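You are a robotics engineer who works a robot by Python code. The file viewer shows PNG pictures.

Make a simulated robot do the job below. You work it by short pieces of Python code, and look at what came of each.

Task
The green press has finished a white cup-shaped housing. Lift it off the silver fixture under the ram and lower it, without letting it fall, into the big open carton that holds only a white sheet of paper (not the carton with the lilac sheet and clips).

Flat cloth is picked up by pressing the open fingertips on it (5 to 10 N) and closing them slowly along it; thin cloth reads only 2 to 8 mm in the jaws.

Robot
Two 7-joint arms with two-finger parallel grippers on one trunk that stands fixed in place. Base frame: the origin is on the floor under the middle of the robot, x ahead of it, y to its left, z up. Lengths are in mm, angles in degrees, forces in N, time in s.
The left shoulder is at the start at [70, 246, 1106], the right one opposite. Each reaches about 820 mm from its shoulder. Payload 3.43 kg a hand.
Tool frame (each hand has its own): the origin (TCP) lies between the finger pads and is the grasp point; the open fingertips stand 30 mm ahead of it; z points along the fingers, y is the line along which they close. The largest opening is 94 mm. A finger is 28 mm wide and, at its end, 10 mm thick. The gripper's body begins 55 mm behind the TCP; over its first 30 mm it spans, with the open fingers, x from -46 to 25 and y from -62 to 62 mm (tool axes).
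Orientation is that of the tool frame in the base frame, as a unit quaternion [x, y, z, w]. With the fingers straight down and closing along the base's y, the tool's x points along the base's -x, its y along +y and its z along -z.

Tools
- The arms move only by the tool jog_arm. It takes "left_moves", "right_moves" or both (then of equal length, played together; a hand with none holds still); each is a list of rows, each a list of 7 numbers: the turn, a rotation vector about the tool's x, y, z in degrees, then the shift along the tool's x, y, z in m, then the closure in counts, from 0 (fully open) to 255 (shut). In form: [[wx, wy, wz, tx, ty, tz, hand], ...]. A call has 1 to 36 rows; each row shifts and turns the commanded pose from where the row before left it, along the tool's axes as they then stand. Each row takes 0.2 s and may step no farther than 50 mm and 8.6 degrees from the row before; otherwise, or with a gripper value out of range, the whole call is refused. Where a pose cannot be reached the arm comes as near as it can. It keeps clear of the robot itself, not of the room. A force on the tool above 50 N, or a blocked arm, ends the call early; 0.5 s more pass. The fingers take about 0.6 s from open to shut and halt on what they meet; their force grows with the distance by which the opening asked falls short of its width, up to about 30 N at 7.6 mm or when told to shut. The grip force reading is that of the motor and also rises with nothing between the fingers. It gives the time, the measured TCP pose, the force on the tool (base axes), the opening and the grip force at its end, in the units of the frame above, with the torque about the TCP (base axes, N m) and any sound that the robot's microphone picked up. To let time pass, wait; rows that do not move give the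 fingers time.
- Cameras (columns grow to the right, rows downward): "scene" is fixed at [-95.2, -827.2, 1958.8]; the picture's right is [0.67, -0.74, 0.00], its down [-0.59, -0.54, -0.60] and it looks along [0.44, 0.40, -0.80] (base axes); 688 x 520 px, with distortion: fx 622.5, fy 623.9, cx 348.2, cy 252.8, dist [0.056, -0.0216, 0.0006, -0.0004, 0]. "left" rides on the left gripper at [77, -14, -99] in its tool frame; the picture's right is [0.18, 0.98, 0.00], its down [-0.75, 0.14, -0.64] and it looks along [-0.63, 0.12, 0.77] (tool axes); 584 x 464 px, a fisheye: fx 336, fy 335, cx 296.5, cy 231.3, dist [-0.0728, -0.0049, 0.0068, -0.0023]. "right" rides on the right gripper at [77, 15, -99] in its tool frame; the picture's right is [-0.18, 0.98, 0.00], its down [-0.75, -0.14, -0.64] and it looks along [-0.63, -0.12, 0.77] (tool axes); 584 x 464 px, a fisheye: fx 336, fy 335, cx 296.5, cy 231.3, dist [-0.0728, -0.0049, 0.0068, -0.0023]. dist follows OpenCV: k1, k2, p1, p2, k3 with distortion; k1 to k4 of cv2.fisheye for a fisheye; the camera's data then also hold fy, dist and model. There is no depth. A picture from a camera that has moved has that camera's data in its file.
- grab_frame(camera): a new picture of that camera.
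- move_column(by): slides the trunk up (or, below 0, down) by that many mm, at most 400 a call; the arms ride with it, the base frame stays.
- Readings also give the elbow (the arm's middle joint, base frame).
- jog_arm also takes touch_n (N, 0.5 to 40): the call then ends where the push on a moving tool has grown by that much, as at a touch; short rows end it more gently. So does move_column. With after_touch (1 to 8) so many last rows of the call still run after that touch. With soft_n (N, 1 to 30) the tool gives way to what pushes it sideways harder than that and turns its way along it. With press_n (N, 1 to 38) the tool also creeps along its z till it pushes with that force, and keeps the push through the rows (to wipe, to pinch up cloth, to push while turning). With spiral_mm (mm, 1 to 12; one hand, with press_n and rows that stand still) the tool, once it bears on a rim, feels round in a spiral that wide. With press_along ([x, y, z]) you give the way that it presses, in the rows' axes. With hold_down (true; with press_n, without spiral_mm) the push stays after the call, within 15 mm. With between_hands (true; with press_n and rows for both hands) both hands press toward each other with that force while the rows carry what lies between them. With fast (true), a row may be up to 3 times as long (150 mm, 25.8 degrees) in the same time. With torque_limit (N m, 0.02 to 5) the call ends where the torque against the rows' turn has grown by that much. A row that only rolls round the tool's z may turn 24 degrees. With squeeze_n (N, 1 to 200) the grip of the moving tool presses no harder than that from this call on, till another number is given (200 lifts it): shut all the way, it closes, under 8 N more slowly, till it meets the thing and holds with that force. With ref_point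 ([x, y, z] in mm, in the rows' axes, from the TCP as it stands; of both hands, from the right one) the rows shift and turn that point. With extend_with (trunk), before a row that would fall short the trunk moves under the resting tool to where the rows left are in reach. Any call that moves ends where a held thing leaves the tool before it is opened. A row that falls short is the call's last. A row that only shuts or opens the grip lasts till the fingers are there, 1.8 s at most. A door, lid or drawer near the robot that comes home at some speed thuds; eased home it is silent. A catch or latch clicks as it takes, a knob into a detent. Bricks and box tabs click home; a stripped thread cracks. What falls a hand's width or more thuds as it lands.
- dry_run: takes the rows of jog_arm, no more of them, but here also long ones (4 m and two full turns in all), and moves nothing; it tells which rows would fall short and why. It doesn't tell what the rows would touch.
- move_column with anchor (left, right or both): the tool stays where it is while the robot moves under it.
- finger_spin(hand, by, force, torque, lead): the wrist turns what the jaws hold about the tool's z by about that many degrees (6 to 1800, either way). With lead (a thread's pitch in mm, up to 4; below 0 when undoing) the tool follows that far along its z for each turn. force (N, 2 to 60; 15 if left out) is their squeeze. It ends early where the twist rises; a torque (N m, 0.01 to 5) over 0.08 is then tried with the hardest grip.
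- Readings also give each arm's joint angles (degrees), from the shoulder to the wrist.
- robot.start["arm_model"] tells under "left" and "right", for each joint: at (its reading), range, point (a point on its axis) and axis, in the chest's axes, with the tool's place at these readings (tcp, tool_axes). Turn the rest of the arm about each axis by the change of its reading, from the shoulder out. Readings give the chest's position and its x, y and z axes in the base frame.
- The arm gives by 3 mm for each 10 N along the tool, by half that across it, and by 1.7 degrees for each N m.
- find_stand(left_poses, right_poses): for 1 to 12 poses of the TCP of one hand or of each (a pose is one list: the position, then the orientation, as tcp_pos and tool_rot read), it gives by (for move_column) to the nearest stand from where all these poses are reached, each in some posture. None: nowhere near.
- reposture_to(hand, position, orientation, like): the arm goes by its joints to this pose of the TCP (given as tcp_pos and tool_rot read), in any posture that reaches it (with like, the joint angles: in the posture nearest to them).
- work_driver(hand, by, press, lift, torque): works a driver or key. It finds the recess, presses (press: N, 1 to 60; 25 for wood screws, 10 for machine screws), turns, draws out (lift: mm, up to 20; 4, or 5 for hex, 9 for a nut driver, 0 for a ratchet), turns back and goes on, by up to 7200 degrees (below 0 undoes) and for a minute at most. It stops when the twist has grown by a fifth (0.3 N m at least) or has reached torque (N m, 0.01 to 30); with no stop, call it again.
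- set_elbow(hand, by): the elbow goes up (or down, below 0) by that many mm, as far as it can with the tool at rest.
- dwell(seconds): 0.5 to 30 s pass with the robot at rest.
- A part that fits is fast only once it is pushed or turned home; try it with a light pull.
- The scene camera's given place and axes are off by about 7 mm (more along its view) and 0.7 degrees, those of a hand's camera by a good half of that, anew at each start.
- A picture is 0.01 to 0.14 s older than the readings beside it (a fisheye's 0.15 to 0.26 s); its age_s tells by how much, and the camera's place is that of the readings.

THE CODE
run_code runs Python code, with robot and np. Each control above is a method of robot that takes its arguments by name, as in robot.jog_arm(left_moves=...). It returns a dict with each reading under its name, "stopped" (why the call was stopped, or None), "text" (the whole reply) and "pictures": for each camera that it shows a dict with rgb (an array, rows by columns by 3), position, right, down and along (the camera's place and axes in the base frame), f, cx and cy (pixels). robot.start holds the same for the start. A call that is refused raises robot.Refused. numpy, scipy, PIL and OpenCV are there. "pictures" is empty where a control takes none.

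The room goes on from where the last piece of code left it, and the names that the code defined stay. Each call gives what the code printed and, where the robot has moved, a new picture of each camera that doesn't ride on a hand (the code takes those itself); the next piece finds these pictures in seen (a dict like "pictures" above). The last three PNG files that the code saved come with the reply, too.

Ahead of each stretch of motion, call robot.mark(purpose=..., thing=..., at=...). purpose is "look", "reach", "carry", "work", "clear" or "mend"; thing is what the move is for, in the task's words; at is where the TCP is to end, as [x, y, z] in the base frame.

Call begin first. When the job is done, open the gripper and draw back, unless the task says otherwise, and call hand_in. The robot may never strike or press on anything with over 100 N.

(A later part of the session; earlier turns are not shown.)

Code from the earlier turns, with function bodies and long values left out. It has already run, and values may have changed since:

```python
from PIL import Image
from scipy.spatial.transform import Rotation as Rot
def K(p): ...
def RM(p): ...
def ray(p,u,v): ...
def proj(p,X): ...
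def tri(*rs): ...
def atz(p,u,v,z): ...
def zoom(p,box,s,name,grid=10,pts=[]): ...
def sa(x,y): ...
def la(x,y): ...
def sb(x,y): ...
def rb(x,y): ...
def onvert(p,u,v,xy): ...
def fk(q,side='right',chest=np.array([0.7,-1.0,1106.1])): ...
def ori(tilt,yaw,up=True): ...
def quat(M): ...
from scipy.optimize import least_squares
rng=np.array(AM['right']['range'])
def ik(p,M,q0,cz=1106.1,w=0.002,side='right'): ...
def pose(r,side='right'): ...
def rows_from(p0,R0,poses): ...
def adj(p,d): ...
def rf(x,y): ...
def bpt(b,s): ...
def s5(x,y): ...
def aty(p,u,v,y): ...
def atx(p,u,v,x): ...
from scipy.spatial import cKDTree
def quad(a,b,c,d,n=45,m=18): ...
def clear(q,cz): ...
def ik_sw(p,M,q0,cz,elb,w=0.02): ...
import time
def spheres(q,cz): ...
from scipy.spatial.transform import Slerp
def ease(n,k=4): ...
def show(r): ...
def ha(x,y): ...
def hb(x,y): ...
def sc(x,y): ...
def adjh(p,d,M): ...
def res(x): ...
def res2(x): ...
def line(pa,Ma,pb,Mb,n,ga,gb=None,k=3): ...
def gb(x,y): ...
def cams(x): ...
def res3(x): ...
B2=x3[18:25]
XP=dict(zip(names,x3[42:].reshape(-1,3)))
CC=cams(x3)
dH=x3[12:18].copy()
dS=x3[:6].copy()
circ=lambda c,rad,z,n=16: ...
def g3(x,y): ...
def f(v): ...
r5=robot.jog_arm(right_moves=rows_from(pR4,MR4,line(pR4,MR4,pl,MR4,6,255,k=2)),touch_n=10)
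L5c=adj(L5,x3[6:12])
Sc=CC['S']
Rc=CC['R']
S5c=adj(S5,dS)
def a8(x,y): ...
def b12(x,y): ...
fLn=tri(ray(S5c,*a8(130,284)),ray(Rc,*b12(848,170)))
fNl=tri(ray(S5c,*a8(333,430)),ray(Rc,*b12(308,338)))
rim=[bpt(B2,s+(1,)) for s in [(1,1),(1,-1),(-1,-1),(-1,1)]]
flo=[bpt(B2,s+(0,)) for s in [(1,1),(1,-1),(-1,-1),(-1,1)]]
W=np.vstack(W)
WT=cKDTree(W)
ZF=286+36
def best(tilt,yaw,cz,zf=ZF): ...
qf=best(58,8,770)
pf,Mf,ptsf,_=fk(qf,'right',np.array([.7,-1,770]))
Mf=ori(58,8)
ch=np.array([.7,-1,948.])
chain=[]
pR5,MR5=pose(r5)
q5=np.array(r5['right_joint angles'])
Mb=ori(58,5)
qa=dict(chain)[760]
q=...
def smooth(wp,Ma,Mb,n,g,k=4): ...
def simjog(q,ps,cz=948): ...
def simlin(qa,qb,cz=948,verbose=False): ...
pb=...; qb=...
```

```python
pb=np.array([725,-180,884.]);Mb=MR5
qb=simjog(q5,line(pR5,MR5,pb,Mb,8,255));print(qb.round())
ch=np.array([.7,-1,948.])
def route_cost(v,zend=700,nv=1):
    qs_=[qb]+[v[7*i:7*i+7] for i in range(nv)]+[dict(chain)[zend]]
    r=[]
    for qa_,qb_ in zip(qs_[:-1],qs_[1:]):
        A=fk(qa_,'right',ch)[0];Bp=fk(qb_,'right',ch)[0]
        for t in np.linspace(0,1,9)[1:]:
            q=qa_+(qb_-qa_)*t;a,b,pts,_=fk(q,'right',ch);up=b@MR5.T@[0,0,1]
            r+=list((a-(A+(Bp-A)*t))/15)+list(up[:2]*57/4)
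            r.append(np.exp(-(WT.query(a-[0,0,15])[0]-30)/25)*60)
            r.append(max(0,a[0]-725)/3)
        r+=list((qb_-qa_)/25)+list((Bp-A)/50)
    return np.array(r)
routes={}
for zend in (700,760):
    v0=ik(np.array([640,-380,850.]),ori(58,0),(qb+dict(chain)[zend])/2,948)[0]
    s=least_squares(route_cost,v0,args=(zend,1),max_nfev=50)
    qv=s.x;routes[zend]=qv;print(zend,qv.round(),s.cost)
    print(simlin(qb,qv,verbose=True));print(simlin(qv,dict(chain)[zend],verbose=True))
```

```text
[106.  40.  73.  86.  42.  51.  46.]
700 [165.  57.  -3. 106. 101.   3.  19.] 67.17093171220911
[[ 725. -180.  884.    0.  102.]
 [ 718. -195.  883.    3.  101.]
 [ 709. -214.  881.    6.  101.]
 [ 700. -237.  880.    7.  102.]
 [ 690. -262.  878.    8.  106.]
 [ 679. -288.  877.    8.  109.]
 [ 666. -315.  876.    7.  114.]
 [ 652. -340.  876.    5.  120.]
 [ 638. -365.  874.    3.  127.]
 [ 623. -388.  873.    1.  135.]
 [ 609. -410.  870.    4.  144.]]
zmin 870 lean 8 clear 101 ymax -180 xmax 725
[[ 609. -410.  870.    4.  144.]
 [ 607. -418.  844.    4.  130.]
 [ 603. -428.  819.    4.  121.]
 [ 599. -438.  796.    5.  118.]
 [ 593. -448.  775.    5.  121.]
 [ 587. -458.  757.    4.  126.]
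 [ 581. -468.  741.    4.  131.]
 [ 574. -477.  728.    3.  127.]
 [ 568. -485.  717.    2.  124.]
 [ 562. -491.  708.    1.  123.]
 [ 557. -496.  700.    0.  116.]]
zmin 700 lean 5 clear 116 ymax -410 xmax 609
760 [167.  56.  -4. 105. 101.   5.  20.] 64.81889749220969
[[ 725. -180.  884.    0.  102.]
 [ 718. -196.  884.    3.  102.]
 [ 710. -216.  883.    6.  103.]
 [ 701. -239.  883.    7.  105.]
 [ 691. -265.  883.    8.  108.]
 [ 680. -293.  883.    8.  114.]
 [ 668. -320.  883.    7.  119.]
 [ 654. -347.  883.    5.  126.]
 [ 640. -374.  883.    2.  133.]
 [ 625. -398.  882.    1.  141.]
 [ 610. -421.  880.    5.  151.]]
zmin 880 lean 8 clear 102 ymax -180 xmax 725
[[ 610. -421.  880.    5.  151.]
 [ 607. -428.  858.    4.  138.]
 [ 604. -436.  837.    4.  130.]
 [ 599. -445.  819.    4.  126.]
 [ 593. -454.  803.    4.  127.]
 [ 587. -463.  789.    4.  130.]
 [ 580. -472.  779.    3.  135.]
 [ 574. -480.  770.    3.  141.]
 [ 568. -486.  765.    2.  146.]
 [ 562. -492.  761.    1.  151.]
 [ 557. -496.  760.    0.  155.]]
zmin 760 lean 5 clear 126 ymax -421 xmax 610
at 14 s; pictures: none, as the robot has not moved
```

```python
pb=np.array([725,-175,884.])
rows=rows_from(pR5,MR5,line(pR5,MR5,pb,MR5,7,255))
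d=robot.dry_run(right_moves=rows);print(d['text'])
robot.mark(purpose='carry',thing='white housing',at=[557,-496,322])
r6=robot.jog_arm(right_moves=rows);show(r6)
time.sleep(0.3)
H6=robot.grab_frame(camera='right')['pictures']['right']
zoom(H6,(0,0,584,464),2,'a.png',50)
qb=np.array(r6['right_joint angles'])
lo=rng[:,0]+5;hi=rng[:,1]-5;hi[0]=156
s=least_squares(route_cost,np.minimum(routes[700],hi-1),args=(700,1),max_nfev=50,bounds=(lo,hi))
qv=s.x;print(qv.round());print(simlin(qb,qv,verbose=True));print(simlin(qv,dict(chain)[700],verbose=True))
```

```text
every row is in reach
{'stopped': None, 't': 16.2, 'right_tcp_pos': [726.4, -175.4, 884.6], 'right_tool_rot': [0.873, 0.053, 0.485, -0.029], 'right_force': [-0.1, 0.4, 0.1], 'right_wrist_torque': [-0.01, 0.0, 0.02], 'right_finger_gap': 43.7, 'right_finger_force': 17.0, 'right_joint angles': [107.6, 38.8, 71.7, 85.4, 43.0, 50.2, 47.3], 'right_elbow': [307.0, -405.7, 1010.0], 'chest position': [-0.3, 0.7, 948.1], 'left_tcp_pos': [528.2, 363.3, 912.5]}
[156.  56.   5. 103. 104.   2.  15.]
[[ 726. -178.  886.    0.  104.]
 [ 720. -192.  882.    3.  101.]
 [ 712. -210.  878.    5.   98.]
 [ 704. -230.  875.    6.   97.]
 [ 694. -251.  871.    7.   97.]
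 [ 685. -273.  869.    6.   98.]
 [ 674. -296.  867.    6.  100.]
 [ 663. -319.  865.    4.  104.]
 [ 652. -342.  864.    2.  109.]
 [ 640. -364.  862.    1.  116.]
 [ 628. -385.  860.    4.  122.]]
zmin 860 lean 7 clear 97 ymax -178 xmax 726
[[ 628. -385.  860.    4.  122.]
 [ 625. -393.  832.    4.  107.]
 [ 620. -402.  805.    4.   99.]
 [ 614. -413.  782.    4.   99.]
 [ 606. -425.  761.    4.  106.]
 [ 598. -437.  743.    4.  115.]
 [ 589. -450.  728.    4.  113.]
 [ 580. -463.  717.    3.  112.]
 [ 572. -475.  708.    3.  114.]
 [ 564. -486.  703.    2.  117.]
 [ 557. -496.  700.    0.  116.]]
zmin 700 lean 4 clear 99 ymax -385 xmax 628
at 16 s; pictures: scene, a.png
```

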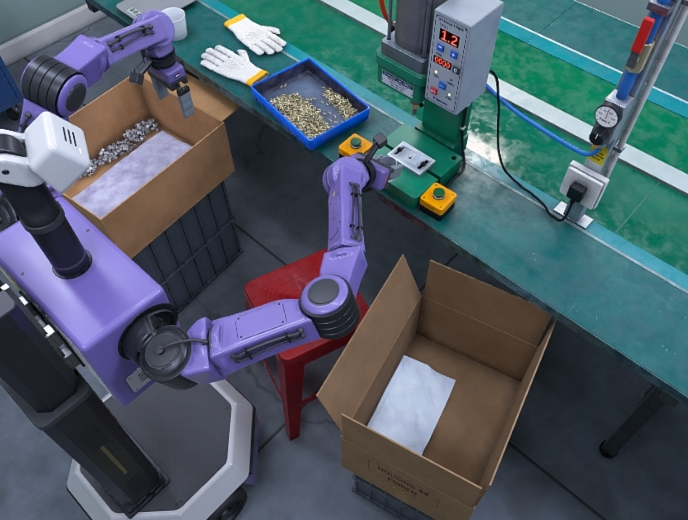

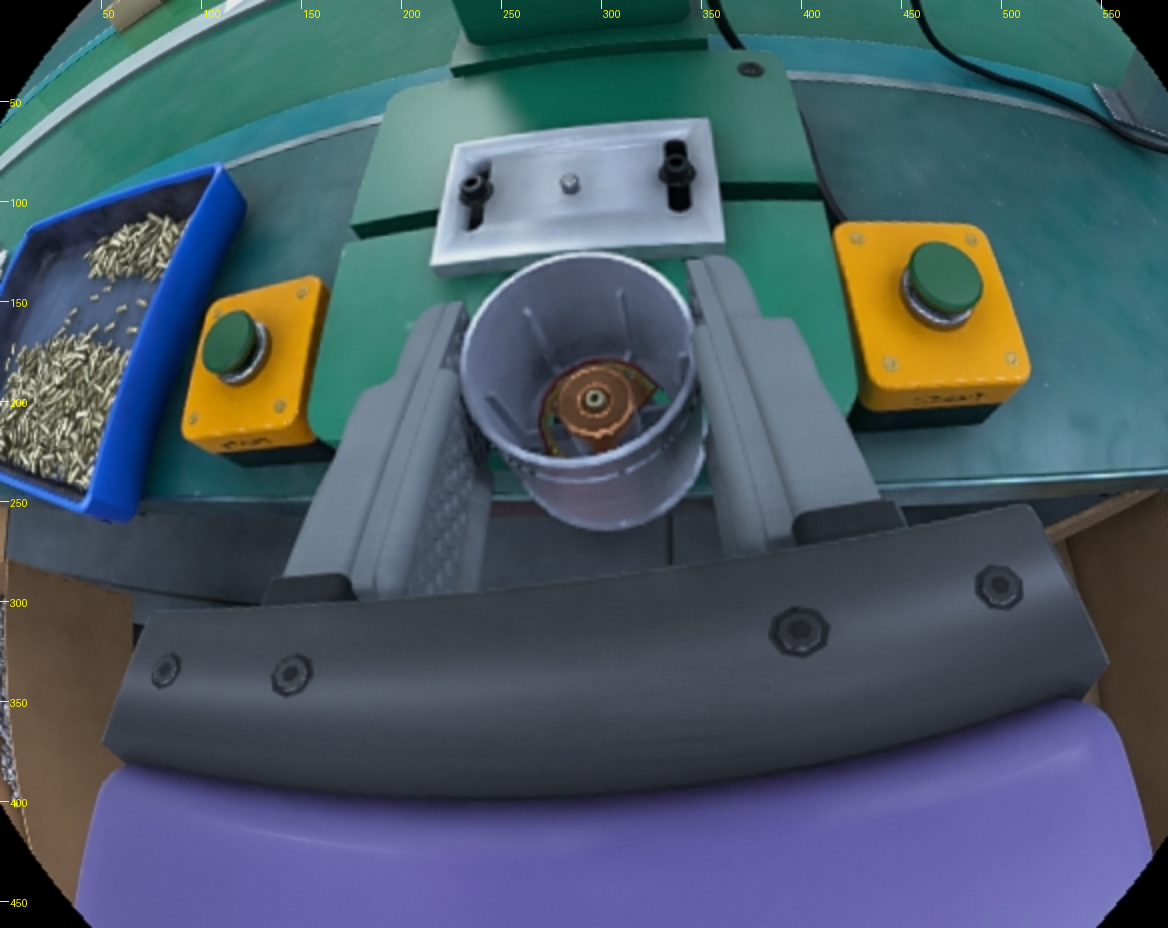

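```python
pv,Mv,_,_=fk(qv,'right',ch)
q7=dict(chain)[700];p7=np.array([pf[0],pf[1],700.])
robot.mark(purpose='carry',thing='white housing',at=[557,-496,322])
r7=robot.reposture_to(hand='right',position=pv.round(1).tolist(),orientation=quat(Mv),like=qv.round(1).tolist());show(r7)
qn=np.array(r7['right_joint angles'])
print(simlin(qn,q7))
if r7['stopped'] is None and np.abs(qn-qv).max()<15 and r7['right_finger_gap']>40:
    r8=robot.reposture_to(hand='right',position=p7.round(1).tolist(),orientation=quat(Mf),like=q7.round(1).tolist());show(r8)
time.sleep(0.3)
H8=robot.grab_frame(camera='right')['pictures']['right']
zoom(H8,(0,0,584,464),2,'a.png',50,rim+flo)
```

```text
{'stopped': None, 't': 18.4, 'right_tcp_pos': [628.9, -385.4, 861.0], 'right_tool_rot': [0.851, 0.105, 0.509, -0.076], 'right_force': [-0.1, 0.5, -0.4], 'right_wrist_torque': [-0.02, -0.01, -0.02], 'right_finger_gap': 43.7, 'right_finger_force': 16.9, 'right_joint angles': [155.1, 60.2, 9.0, 102.9, 98.5, 6.4, 14.3], 'right_elbow': [159.6, -492.2, 1066.2], 'chest position': [0.9, -0.2, 945.8], 'left_tcp_pos': [528.2, 362.9, 912.7]}
zmin 700 lean 5 clear 97 ymax -386 xmax 628
{'stopped': None, 't': 20.3, 'right_tcp_pos': [556.6, -495.7, 699.8], 'right_tool_rot': [0.874, 0.059, 0.482, -0.032], 'right_force': [0.6, 0.5, -0.3], 'right_wrist_torque': [-0.01, 0.0, -0.02], 'right_finger_gap': 43.7, 'right_finger_force': 16.7, 'right_joint angles': [129.1, 25.4, -28.8, 99.6, 132.9, -56.8, 46.6], 'right_elbow': [285.5, -381.2, 1086.0], 'chest position': [0.8, 0.3, 945.4], 'left_tcp_pos': [528.2, 363.3, 912.8]}
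at 20 s; pictures: scene, a.png
```

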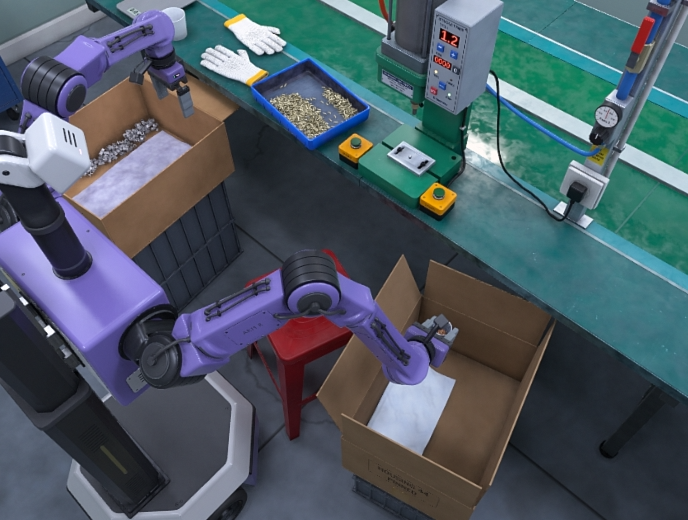

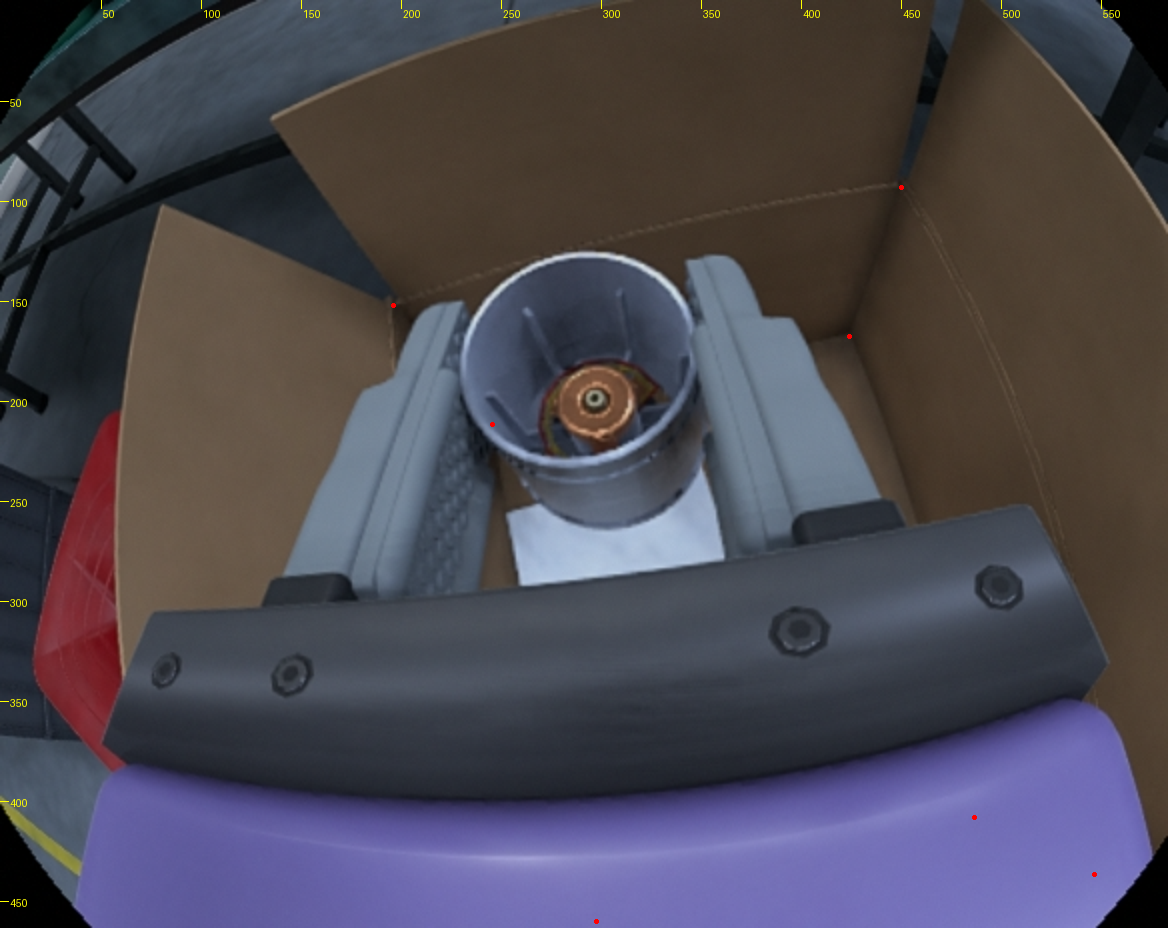

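```python
from PIL import ImageDraw
def overlay(p,q,cz,box,s,name):
    zoom(p,box,s,name,20,[fLn[0],fNl[0]]);im=Image.open(name);d=ImageDraw.Draw(im)
    for c,rad,n in spheres(q,cz):
        u,v=proj(p,c);rr=rad*p['f']/np.dot(c-p['position'],p['along'])*s
        x_=(u-box[0]+.5)*s;y_=(v-box[1]+.5)*s;d.ellipse([x_-rr,y_-rr,x_+rr,y_+rr],outline='lime')
    im.save(name)
S8=adj(robot.grab_frame(camera='scene')['pictures']['scene'],dS)
q8=np.array(r8['right_joint angles'])
overlay(S8,q8,946,(240,230,490,430),4,'a.png')
zoom(S8,(240,230,490,430),4,'b.png',20)
pR8,MR8=pose(r8);H8c=adjh(H8,dH,MR8)
print('paper farL',tri(ray(H8c,*rf(507,512)),ray(Sc,*sb(376,499))))
print('floor farR',tri(ray(H8c,*rf(851,335)),ray(Rc,*rb(643,750))))
print('rim farL',tri(ray(H8c,*rf(390,301)),ray(Sc,*sb(445,263)),ray(Rc,*rb(1040,757))))
print('flapL far',tri(ray(H8c,*rf(162,206)),ray(Sc,*sb(372,97)),ray(Rc,*rb(1181,875))))
print('flapFar L',tri(ray(H8c,*rf(272,118)),ray(Sc,*sb(482,120)),ray(Rc,*rb(1065,940))))
print(simlin(q8,qf,verbose=True))
```

```text
paper farL (array([ 626.5, -362.7,  315.9]), [1.0, 1.0])
floor farR (array([ 774.8, -644.9,  319.8]), [2.8, 2.8])
rim farL (array([ 715.8, -334.5,  501.7]), [2.0, 0.8, 1.6])
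flapL far (array([ 702. , -268.4,  648.7]), [1.2, 0.6, 1.6])
flapFar L (array([ 731.4, -335. ,  654.9]), [1.1, 0.5, 1.1])
[[ 557. -497.  701.    0.  117.]
 [ 564. -494.  682.    1.  106.]
 [ 569. -492.  661.    1.   96.]
 [ 573. -491.  641.    1.   87.]
 [ 575. -489.  620.    1.   78.]
 [ 576. -489.  600.    1.   70.]
 [ 575. -488.  579.    1.   64.]
 [ 573. -489.  559.    1.   60.]
 [ 569. -490.  539.    1.   55.]
 [ 564. -492.  519.    1.   48.]
 [ 557. -496.  500.    0.   40.]]
zmin 500 lean 1 clear 40 ymax -488 xmax 576
at 20 s; pictures: a.png, b.png
```

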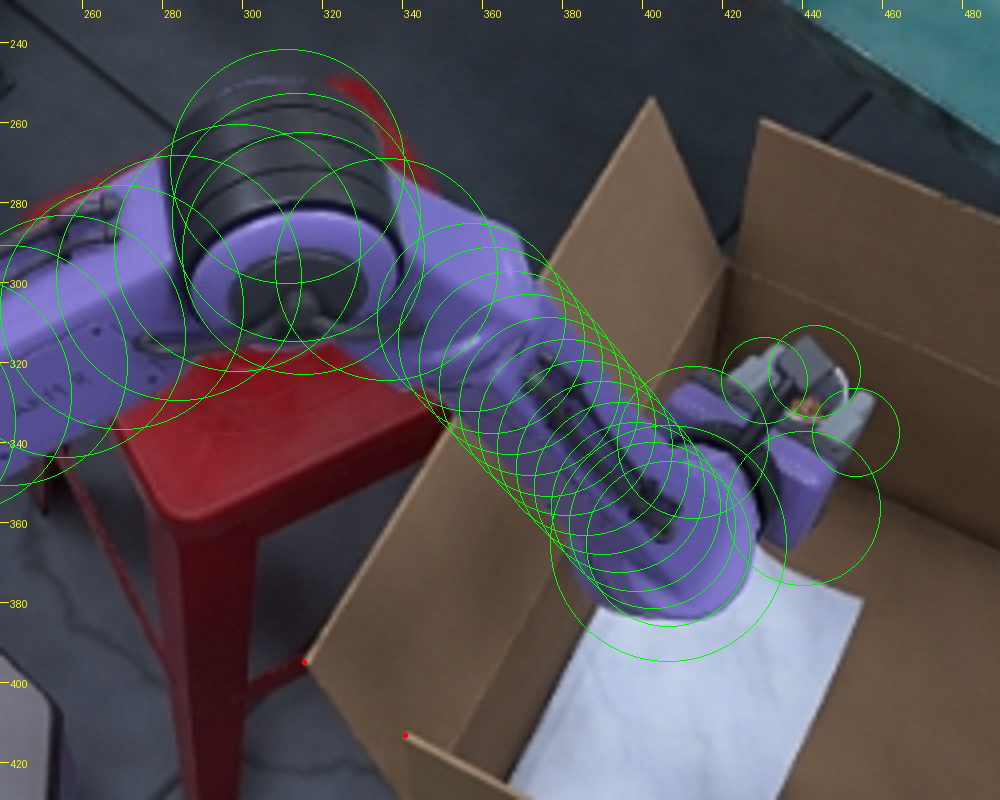

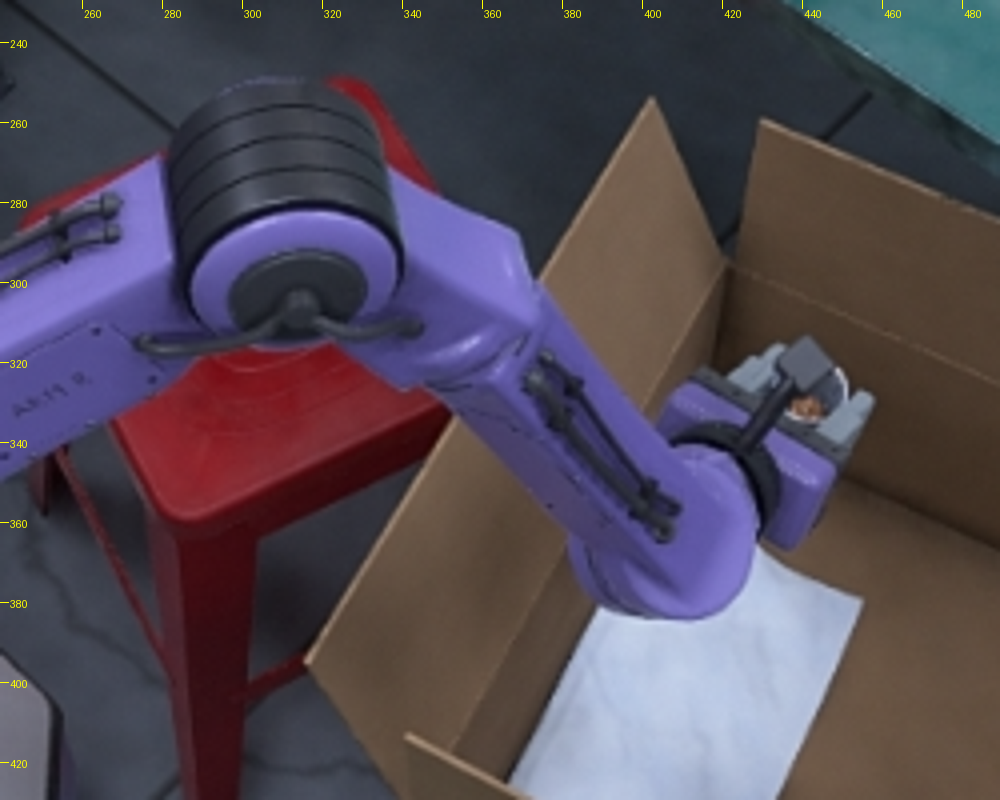

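```python
p9=np.array([pf[0],pf[1],500.])
robot.mark(purpose='carry',thing='white housing',at=[557,-496,322])
r9=robot.reposture_to(hand='right',position=p9.round(1).tolist(),orientation=quat(Mf),like=qf.round(1).tolist());show(r9)
time.sleep(0.3)
H9=robot.grab_frame(camera='right')['pictures']['right']
pR9,MR9=pose(r9);H9c=adjh(H9,dH,MR9)
zoom(H9c,(0,0,584,464),2,'a.png',50,rim+flo+[[626.5,-362.7,315.9],XP['paper farR']])
zoom(H8c,(200,130,480,310),4,'b.png',20,flo+[XP['paper farR']])
q9=np.array(r9['right_joint angles'])
for cz in (800,780,770,760): print(cz,fk(q9,'right',np.array([.7,-1,cz]))[0].round(),clear(q9,cz))
```

```text
{'stopped': None, 't': 22.2, 'right_tcp_pos': [556.8, -496.0, 499.9], 'right_tool_rot': [0.872, 0.061, 0.484, -0.033], 'right_force': [-0.9, 0.0, 0.5], 'right_wrist_torque': [-0.01, 0.01, 0.02], 'right_finger_gap': 43.5, 'right_finger_force': 16.8, 'right_joint angles': [87.1, 34.9, -4.5, 68.8, 140.8, -58.6, 38.2], 'right_elbow': [304.2, -415.0, 906.8], 'chest position': [0.3, 0.1, 947.1], 'left_tcp_pos': [528.2, 363.3, 912.5]}
800 [ 558. -497.  353.] (np.float64(29.295465302301395), 'fore0')
780 [ 558. -497.  333.] (np.float64(16.800706891938106), 'fore0')
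770 [ 558. -497.  323.] (np.float64(12.094949391714053), 'fore0')
760 [ 558. -497.  313.] (np.float64(8.777409865988702), 'fore0')
at 22 s; pictures: scene, a.png, b.png
```

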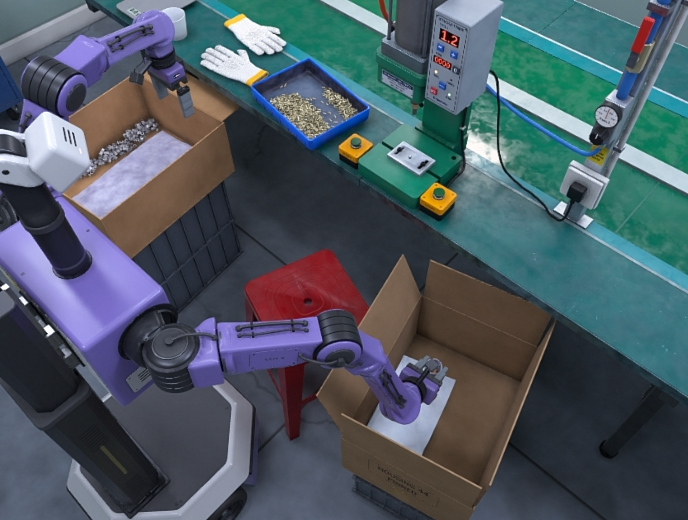

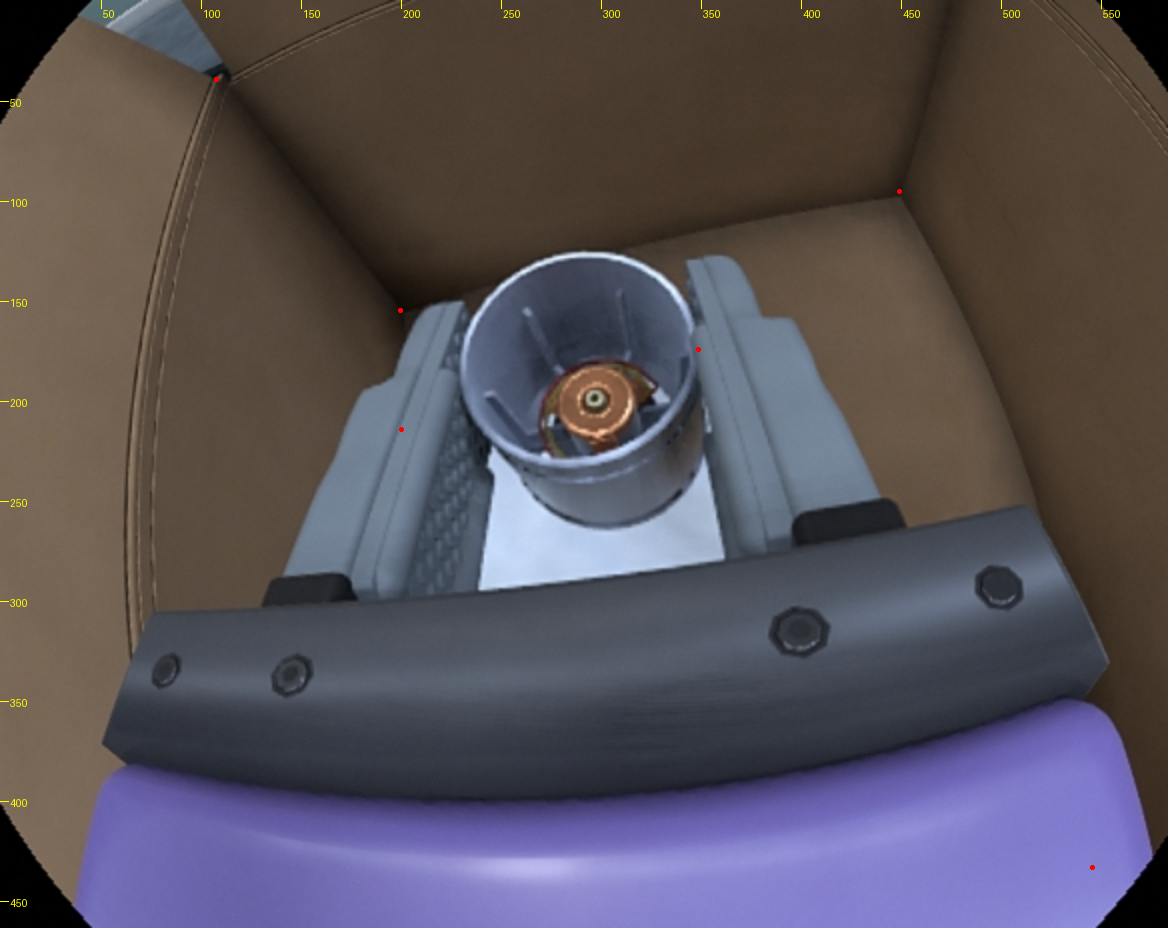

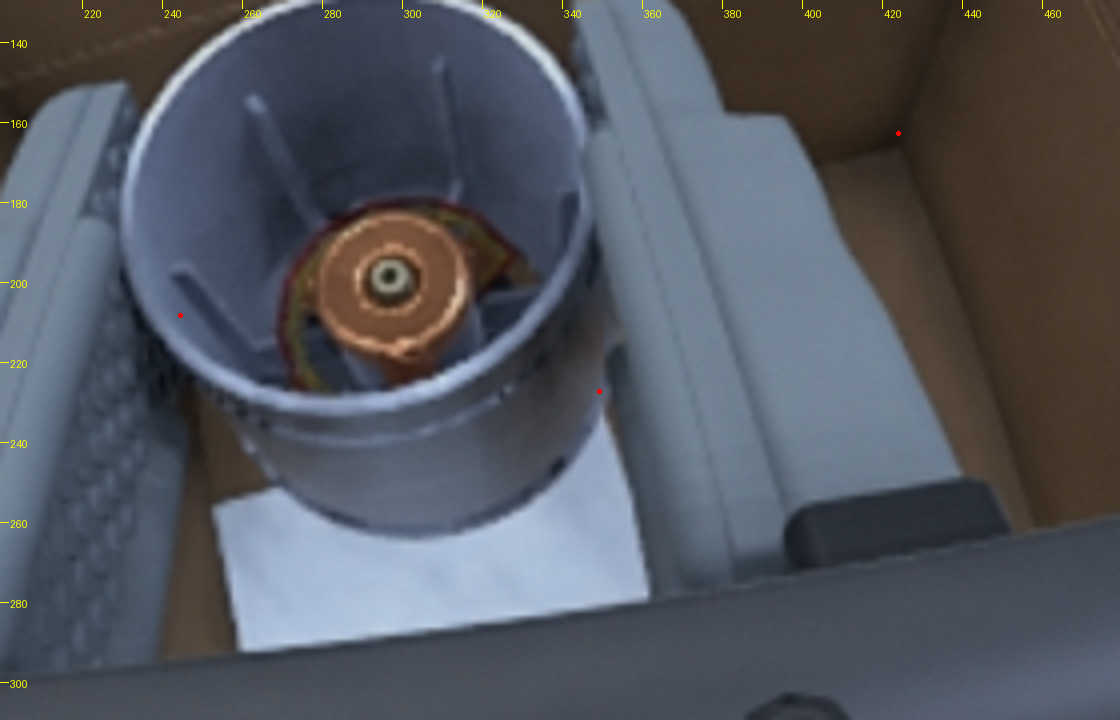

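```python
Wn=cKDTree(quad(rim[2],rim[3],fNl[0],XP['flapNear R'],90,40));Wl=cKDTree(quad(rim[3],rim[0],[702,-268,649],fLn[0],120,40))
def cl2(q,cz):
    s=spheres(q,cz);c=np.array([a[0] for a in s]);rr=np.array([a[1] for a in s]);o=[]
    for T in (Wn,Wl):
        d=T.query(c)[0]-rr;o.append((round(d.min()),s[d.argmin()][2]))
    return o
print('floor',tri(ray(H9c,*rf(901,196)),ray(Rc,*rb(643,750))),atz(H9c,*rf(901,196),286),atz(H9c,*rf(400,311),286),atz(Sc,*sb(427,413),286),tri(ray(H9c,*rf(400,311)),ray(Sc,*sb(427,413))))
pq,Mq,_,_=fk(q9,'right',np.array([.7,-1,947.]))
for dz in (0,-15):
  for dx,dy in [(0,0),(10,0),(0,10),(10,10),(0,20),(10,20),(-10,10),(-10,20),(0,30),(20,20)]:
    q=simjog(q9,line(pq,Mq,pq+[dx,dy,dz],Mq,3,255),947)
    cz=947-(pq[2]+dz-322)
    print(dx,dy,dz,round(cz),cl2(q,cz),fk(q,'right',np.array([.7,-1,cz]))[2][3].round())
```

```text
floor (array([ 806.4, -660.7,  272.4]), [0.6, 0.6]) [ 794.7 -655.5  286. ] [ 717.8 -333.1  286. ] [ 721.9 -335.6  286. ] (array([ 717.5, -336.1,  290.3]), [2.3, 2.3])
0 0 0 769 [(12, 'fore0'), (29, 'elbow')] [ 305. -415.  728.]
10 0 0 769 [(14, 'fore0'), (24, 'elbow')] [ 307. -411.  724.]
0 10 0 769 [(15, 'fore0'), (25, 'fore')] [ 307. -412.  731.]
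10 10 0 769 [(18, 'fore0'), (25, 'fore')] [ 309. -409.  727.]
0 20 0 769 [(19, 'fore0'), (18, 'fore')] [ 309. -410.  734.]
10 20 0 769 [(22, 'fore0'), (18, 'fore')] [ 311. -406.  730.]
-10 10 0 769 [(13, 'fore0'), (25, 'fore')] [ 305. -416.  734.]
-10 20 0 769 [(16, 'fore0'), (18, 'fore')] [ 307. -413.  737.]
0 30 0 769 [(23, 'fore0'), (12, 'fore')] [ 312. -407.  737.]
20 20 0 769 [(24, 'fore0'), (19, 'fore')] [ 313. -403.  727.]
0 0 -15 784 [(11, 'fore0'), (27, 'elbow')] [ 303. -412.  726.]
10 0 -15 784 [(13, 'fore0'), (21, 'elbow')] [ 305. -408.  722.]
0 10 -15 784 [(15, 'fore0'), (24, 'fore')] [ 306. -410.  730.]
10 10 -15 784 [(17, 'fore0'), (24, 'fore')] [ 307. -406.  726.]
0 20 -15 784 [(18, 'fore0'), (17, 'fore')] [ 308. -407.  733.]
10 20 -15 784 [(21, 'fore0'), (17, 'fore')] [ 310. -404.  729.]
-10 10 -15 784 [(12, 'fore0'), (24, 'fore')] [ 304. -413.  733.]
-10 20 -15 784 [(16, 'fore0'), (17, 'fore')] [ 306. -411.  736.]
0 30 -15 784 [(22, 'fore0'), (11, 'fore')] [ 311. -405.  736.]
20 20 -15 784 [(24, 'fore0'), (17, 'fore')] [ 311. -400.  725.]
at 22 s; pictures: none, as the robot has not moved
```

```python
robot.mark(purpose='carry',thing='white housing',at=[571,-480,322])
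pt=pR9+[14,16,-6]
r10=robot.jog_arm(right_moves=rows_from(pR9,MR9,line(pR9,MR9,pt,MR9,2,255,k=1)));show(r10)
q10=np.array(r10['right_joint angles']);pR10,MR10=pose(r10)
cz=r10['chest position'][2]
c=cl2(q10,cz-(pR10[2]-322));print(c)
if min(c[0][0],c[1][0])>=15:
    r11=robot.move_column(by=-(pR10[2]-347));show(r11)
    time.sleep(0.3)
    H11=robot.grab_frame(camera='right')['pictures']['right']
    zoom(H11,(0,0,584,464),2,'a.png',50)
    S11=adj(robot.grab_frame(camera='scene')['pictures']['scene'],dS)
    zoom(S11,(260,340,460,490),5,'b.png',20)
```

```text
{'stopped': None, 't': 23.1, 'right_tcp_pos': [571.3, -478.2, 493.8], 'right_tool_rot': [0.873, 0.061, 0.484, -0.033], 'right_force': [0.6, -0.6, -0.2], 'right_wrist_torque': [-0.03, 0.0, 0.01], 'right_finger_gap': 43.5, 'right_finger_force': 16.5, 'right_joint angles': [85.7, 32.8, -2.7, 67.0, 142.1, -56.4, 36.9], 'right_elbow': [309.0, -405.8, 901.3], 'chest position': [0.4, 0.1, 947.1], 'left_tcp_pos': [528.2, 363.3, 912.5]}
[(21, 'fore0'), (21, 'fore')]
{'stopped': None, 't': 25.5, 'right_tcp_pos': [572.0, -479.7, 347.4], 'right_tool_rot': [0.872, 0.06, 0.484, -0.033], 'right_force': [0.3, 0.3, -0.9], 'right_wrist_torque': [0.01, 0.03, 0.01], 'right_finger_gap': 43.5, 'right_finger_force': 16.6, 'right_joint angles': [85.9, 32.9, -2.6, 67.3, 142.0, -56.4, 36.7], 'right_elbow': [310.9, -405.4, 752.1], 'chest position': [-0.2, 0.6, 800.7], 'left_tcp_pos': [528.6, 363.2, 766.7]}
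at 26 s; pictures: scene, a.png, b.png
```

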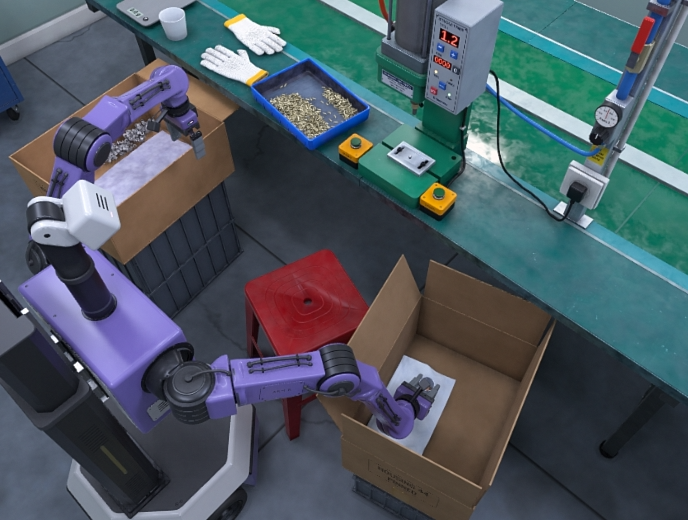

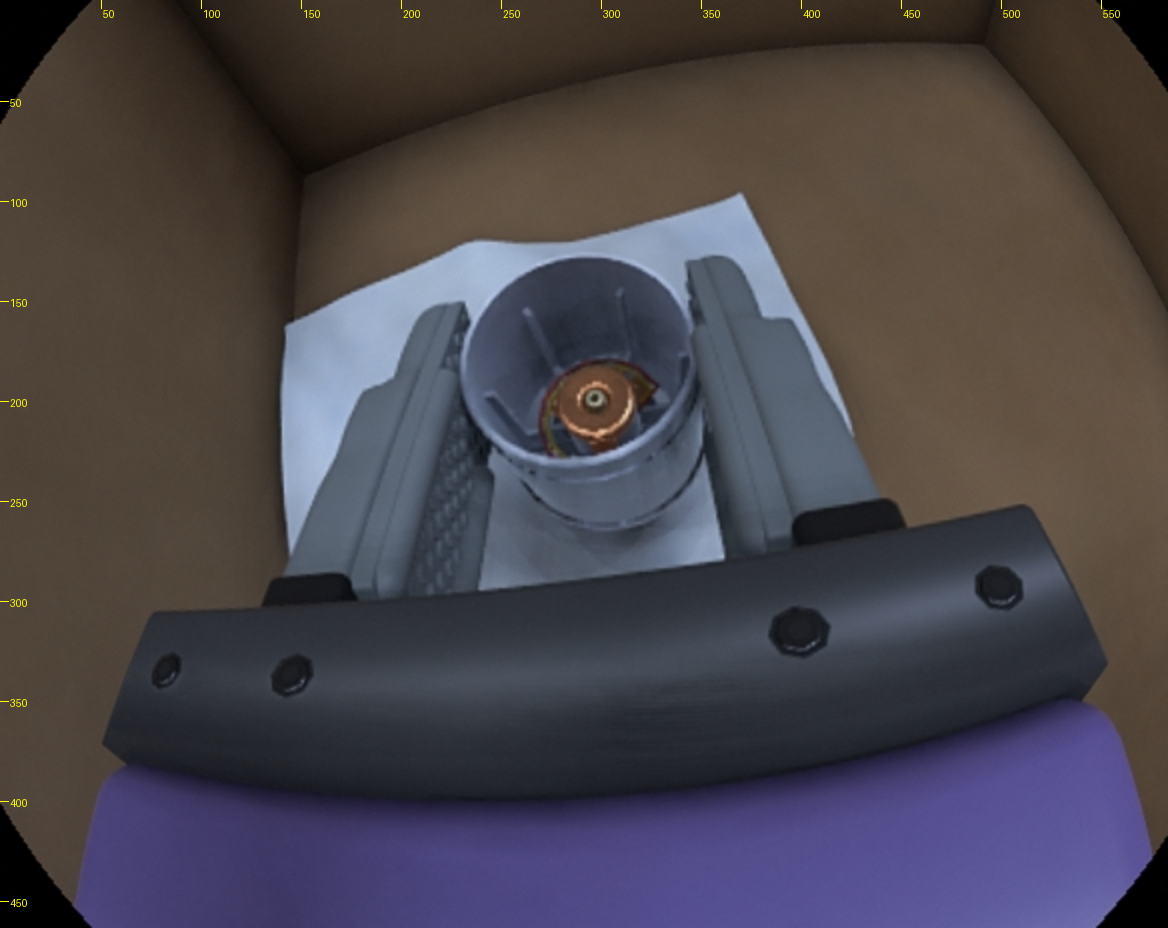

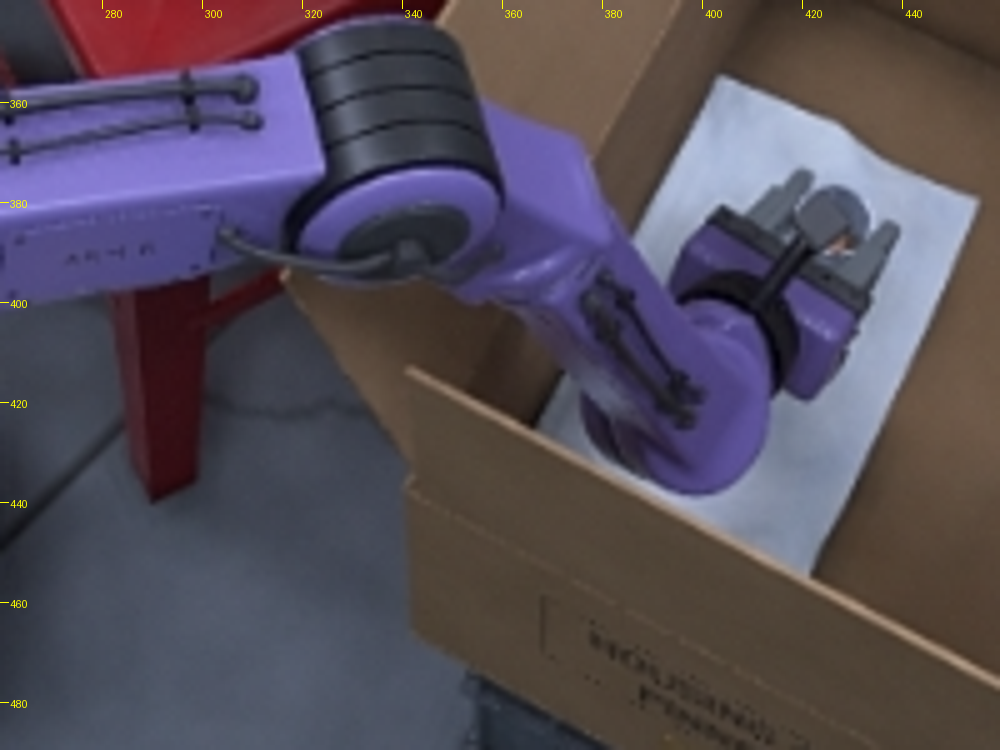

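```python
pR11,MR11=pose(r11);H11c=adjh(H11,dH,MR11)
print('paper farR',tri(ray(H11c,*rf(741,193)),ray(Sc,*sb(584,599)),ray(Rc,*rb(772,593))))
print('paper farL',tri(ray(H11c,*rf(286,324)),ray(Sc,*sb(376,499)),ray(H8c,*rf(507,512))))
print('floor farL',tri(ray(H11c,*rf(305,175)),ray(Sc,*sb(427,413))))
print('floor farR',tri(ray(H11c,*rf(985,44)),ray(H9c,*rf(901,196)),ray(Rc,*rb(643,750))))
robot.mark(purpose='carry',thing='white housing',at=[572,-480,322])
r12=robot.move_column(by=-38,touch_n=2.5);show(r12);print(r12['text'])
time.sleep(0.3)
H12=robot.grab_frame(camera='right')['pictures']['right']
zoom(H12,(0,0,584,464),2,'a.png',50)
S12=adj(robot.grab_frame(camera='scene')['pictures']['scene'],dS)
zoom(S12,(260,340,460,490),5,'b.png',20)
```

```text
paper farR (array([ 679.7, -515.2,  285.1]), [1.1, 1.2, 0.4])
paper farL (array([ 634.3, -356.9,  293.4]), [1.8, 2.5, 2.9])
floor farL (array([ 723.3, -333.7,  281.6]), [0.9, 0.9])
floor farR (array([ 799. , -657. ,  282.6]), [0.6, 1.1, 1.2])
{'stopped': 'the force on the tool changed by as much as was asked; the commanded pose is now the measured one', 't': 28.2, 'right_tcp_pos': [572.3, -479.6, 317.2], 'right_tool_rot': [0.872, 0.06, 0.484, -0.033], 'right_force': [1.0, -0.5, 0.6], 'right_wrist_torque': [0.02, -0.05, 0.0], 'right_finger_gap': 43.5, 'right_finger_force': 16.7, 'right_joint angles': [86.2, 33.0, -2.6, 67.5, 141.9, -56.2, 36.6], 'right_elbow': [312.2, -403.9, 720.7], 'chest position': [0.5, 0.5, 768.3], 'left_tcp_pos': [529.1, 362.7, 736.6]}
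t: 28.2
left_tcp_pos: [529.1, 362.7, 736.6]
left_tool_rot: [0.0, 1.0, 0.0, 0.0]
left_force: [1.0, 0.0, 1.0]
left_wrist_torque: [-0.03, 0.02, 0.01]
left_finger_gap: 94.1
left_finger_force: 0.1
left_joint angles: [151.7, -5.2, -24.3, 85.7, 40.6, -83.7, -1.1]
left_elbow: [231.1, 234.6, 1009.5]
right_tcp_pos: [572.3, -479.6, 317.2]
right_tool_rot: [0.872, 0.06, 0.484, -0.033]
right_force: [1.0, -0.5, 0.6]
right_wrist_torque: [0.02, -0.05, 0.0]
right_finger_gap: 43.5
right_finger_force: 16.7
right_joint angles: [86.2, 33.0, -2.6, 67.5, 141.9, -56.2, 36.6]
right_elbow: [312.2, -403.9, 720.7]
trunk travel left (down, up): [-351.0, 489.0]
chest position: [0.5, 0.5, 768.3]
chest axes: [[1.0, -0.0001, 0.0], [0.0001, 1.0, 0.0], [0.0, 0.0, 1.0]]
stopped: the force on the tool changed by as much as was asked; the commanded pose is now the measured one
at 28 s; pictures: scene, a.png, b.png
```

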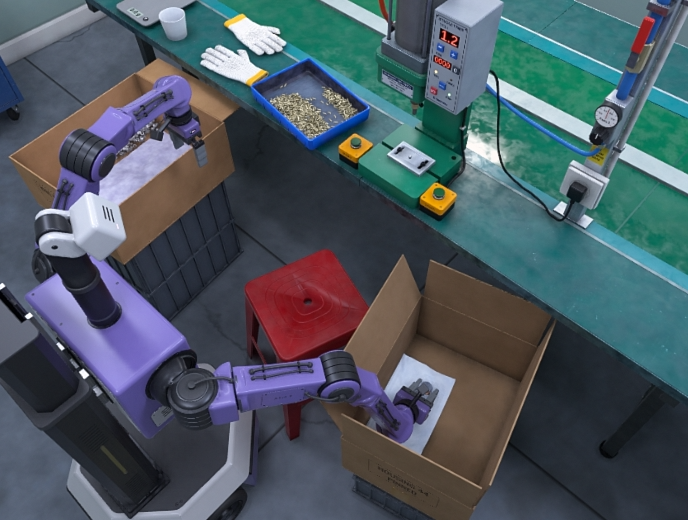

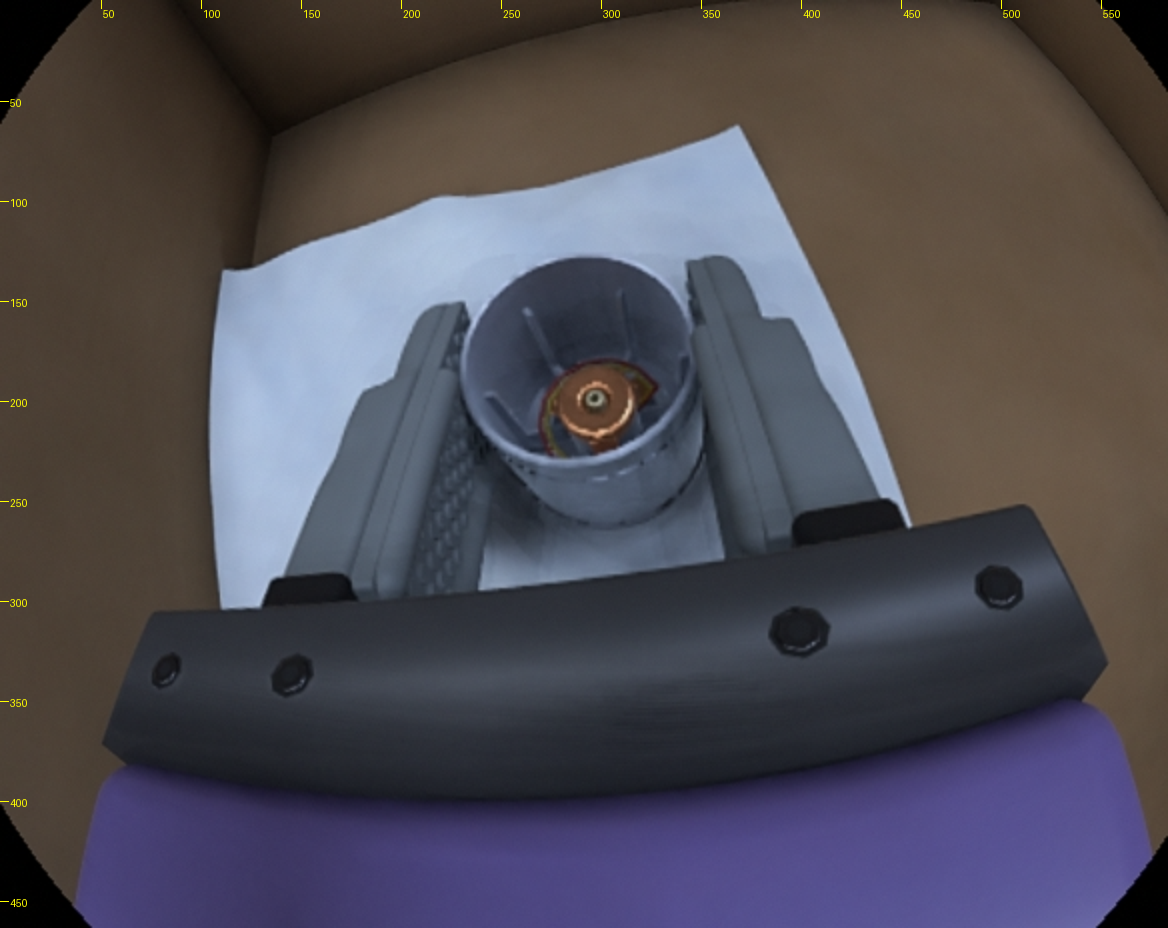

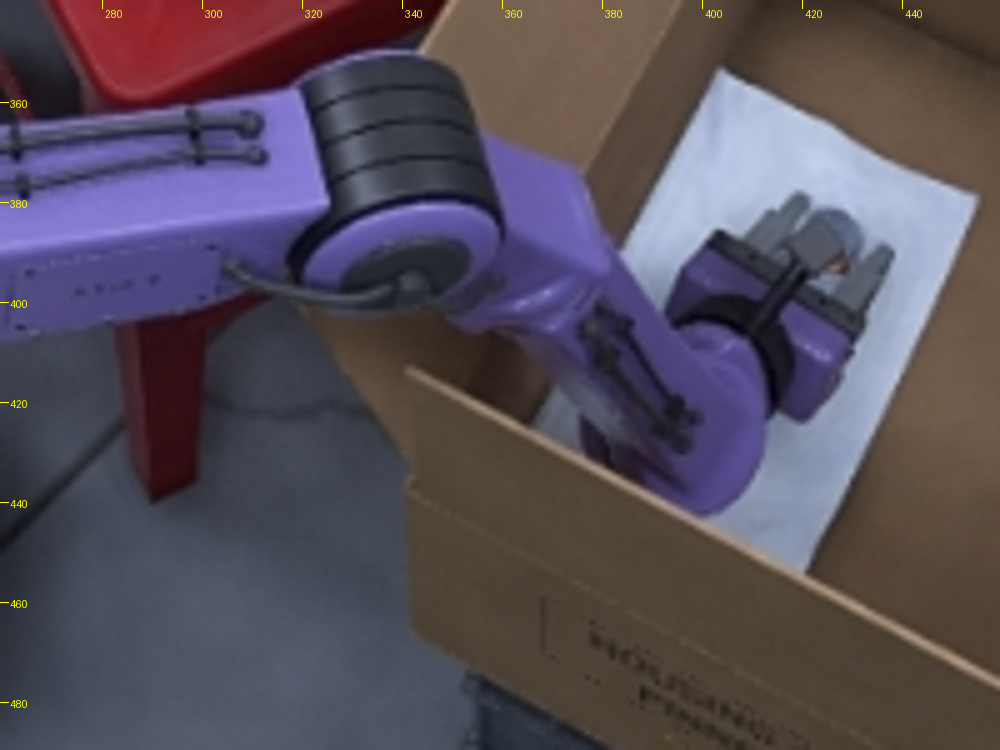

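```python
robot.mark(purpose='clear',thing='white housing',at=r12['right_tcp_pos'])
r13=robot.jog_arm(right_moves=[[0,0,0,0,0,0,115],[0,0,0,0,0,0,70],[0,0,0,0,0,0,0]]);show(r13)
time.sleep(0.3)
H13=robot.grab_frame(camera='right')['pictures']['right']
zoom(H13,(0,0,584,464),2,'a.png',50)
```

```text
{'stopped': None, 't': 29.1, 'right_tcp_pos': [572.4, -479.6, 316.8], 'right_tool_rot': [0.872, 0.06, 0.484, -0.033], 'right_force': [0.7, 0.0, -0.1], 'right_wrist_torque': [0.04, -0.03, 0.0], 'right_finger_gap': 94.1, 'right_finger_force': 0.0, 'right_joint angles': [86.1, 33.0, -2.6, 67.4, 141.8, -56.2, 36.6], 'right_elbow': [312.2, -403.9, 720.7], 'chest position': [0.6, 0.4, 768.3], 'left_tcp_pos': [529.1, 362.6, 736.5]}
at 29 s; pictures: scene, a.png
```

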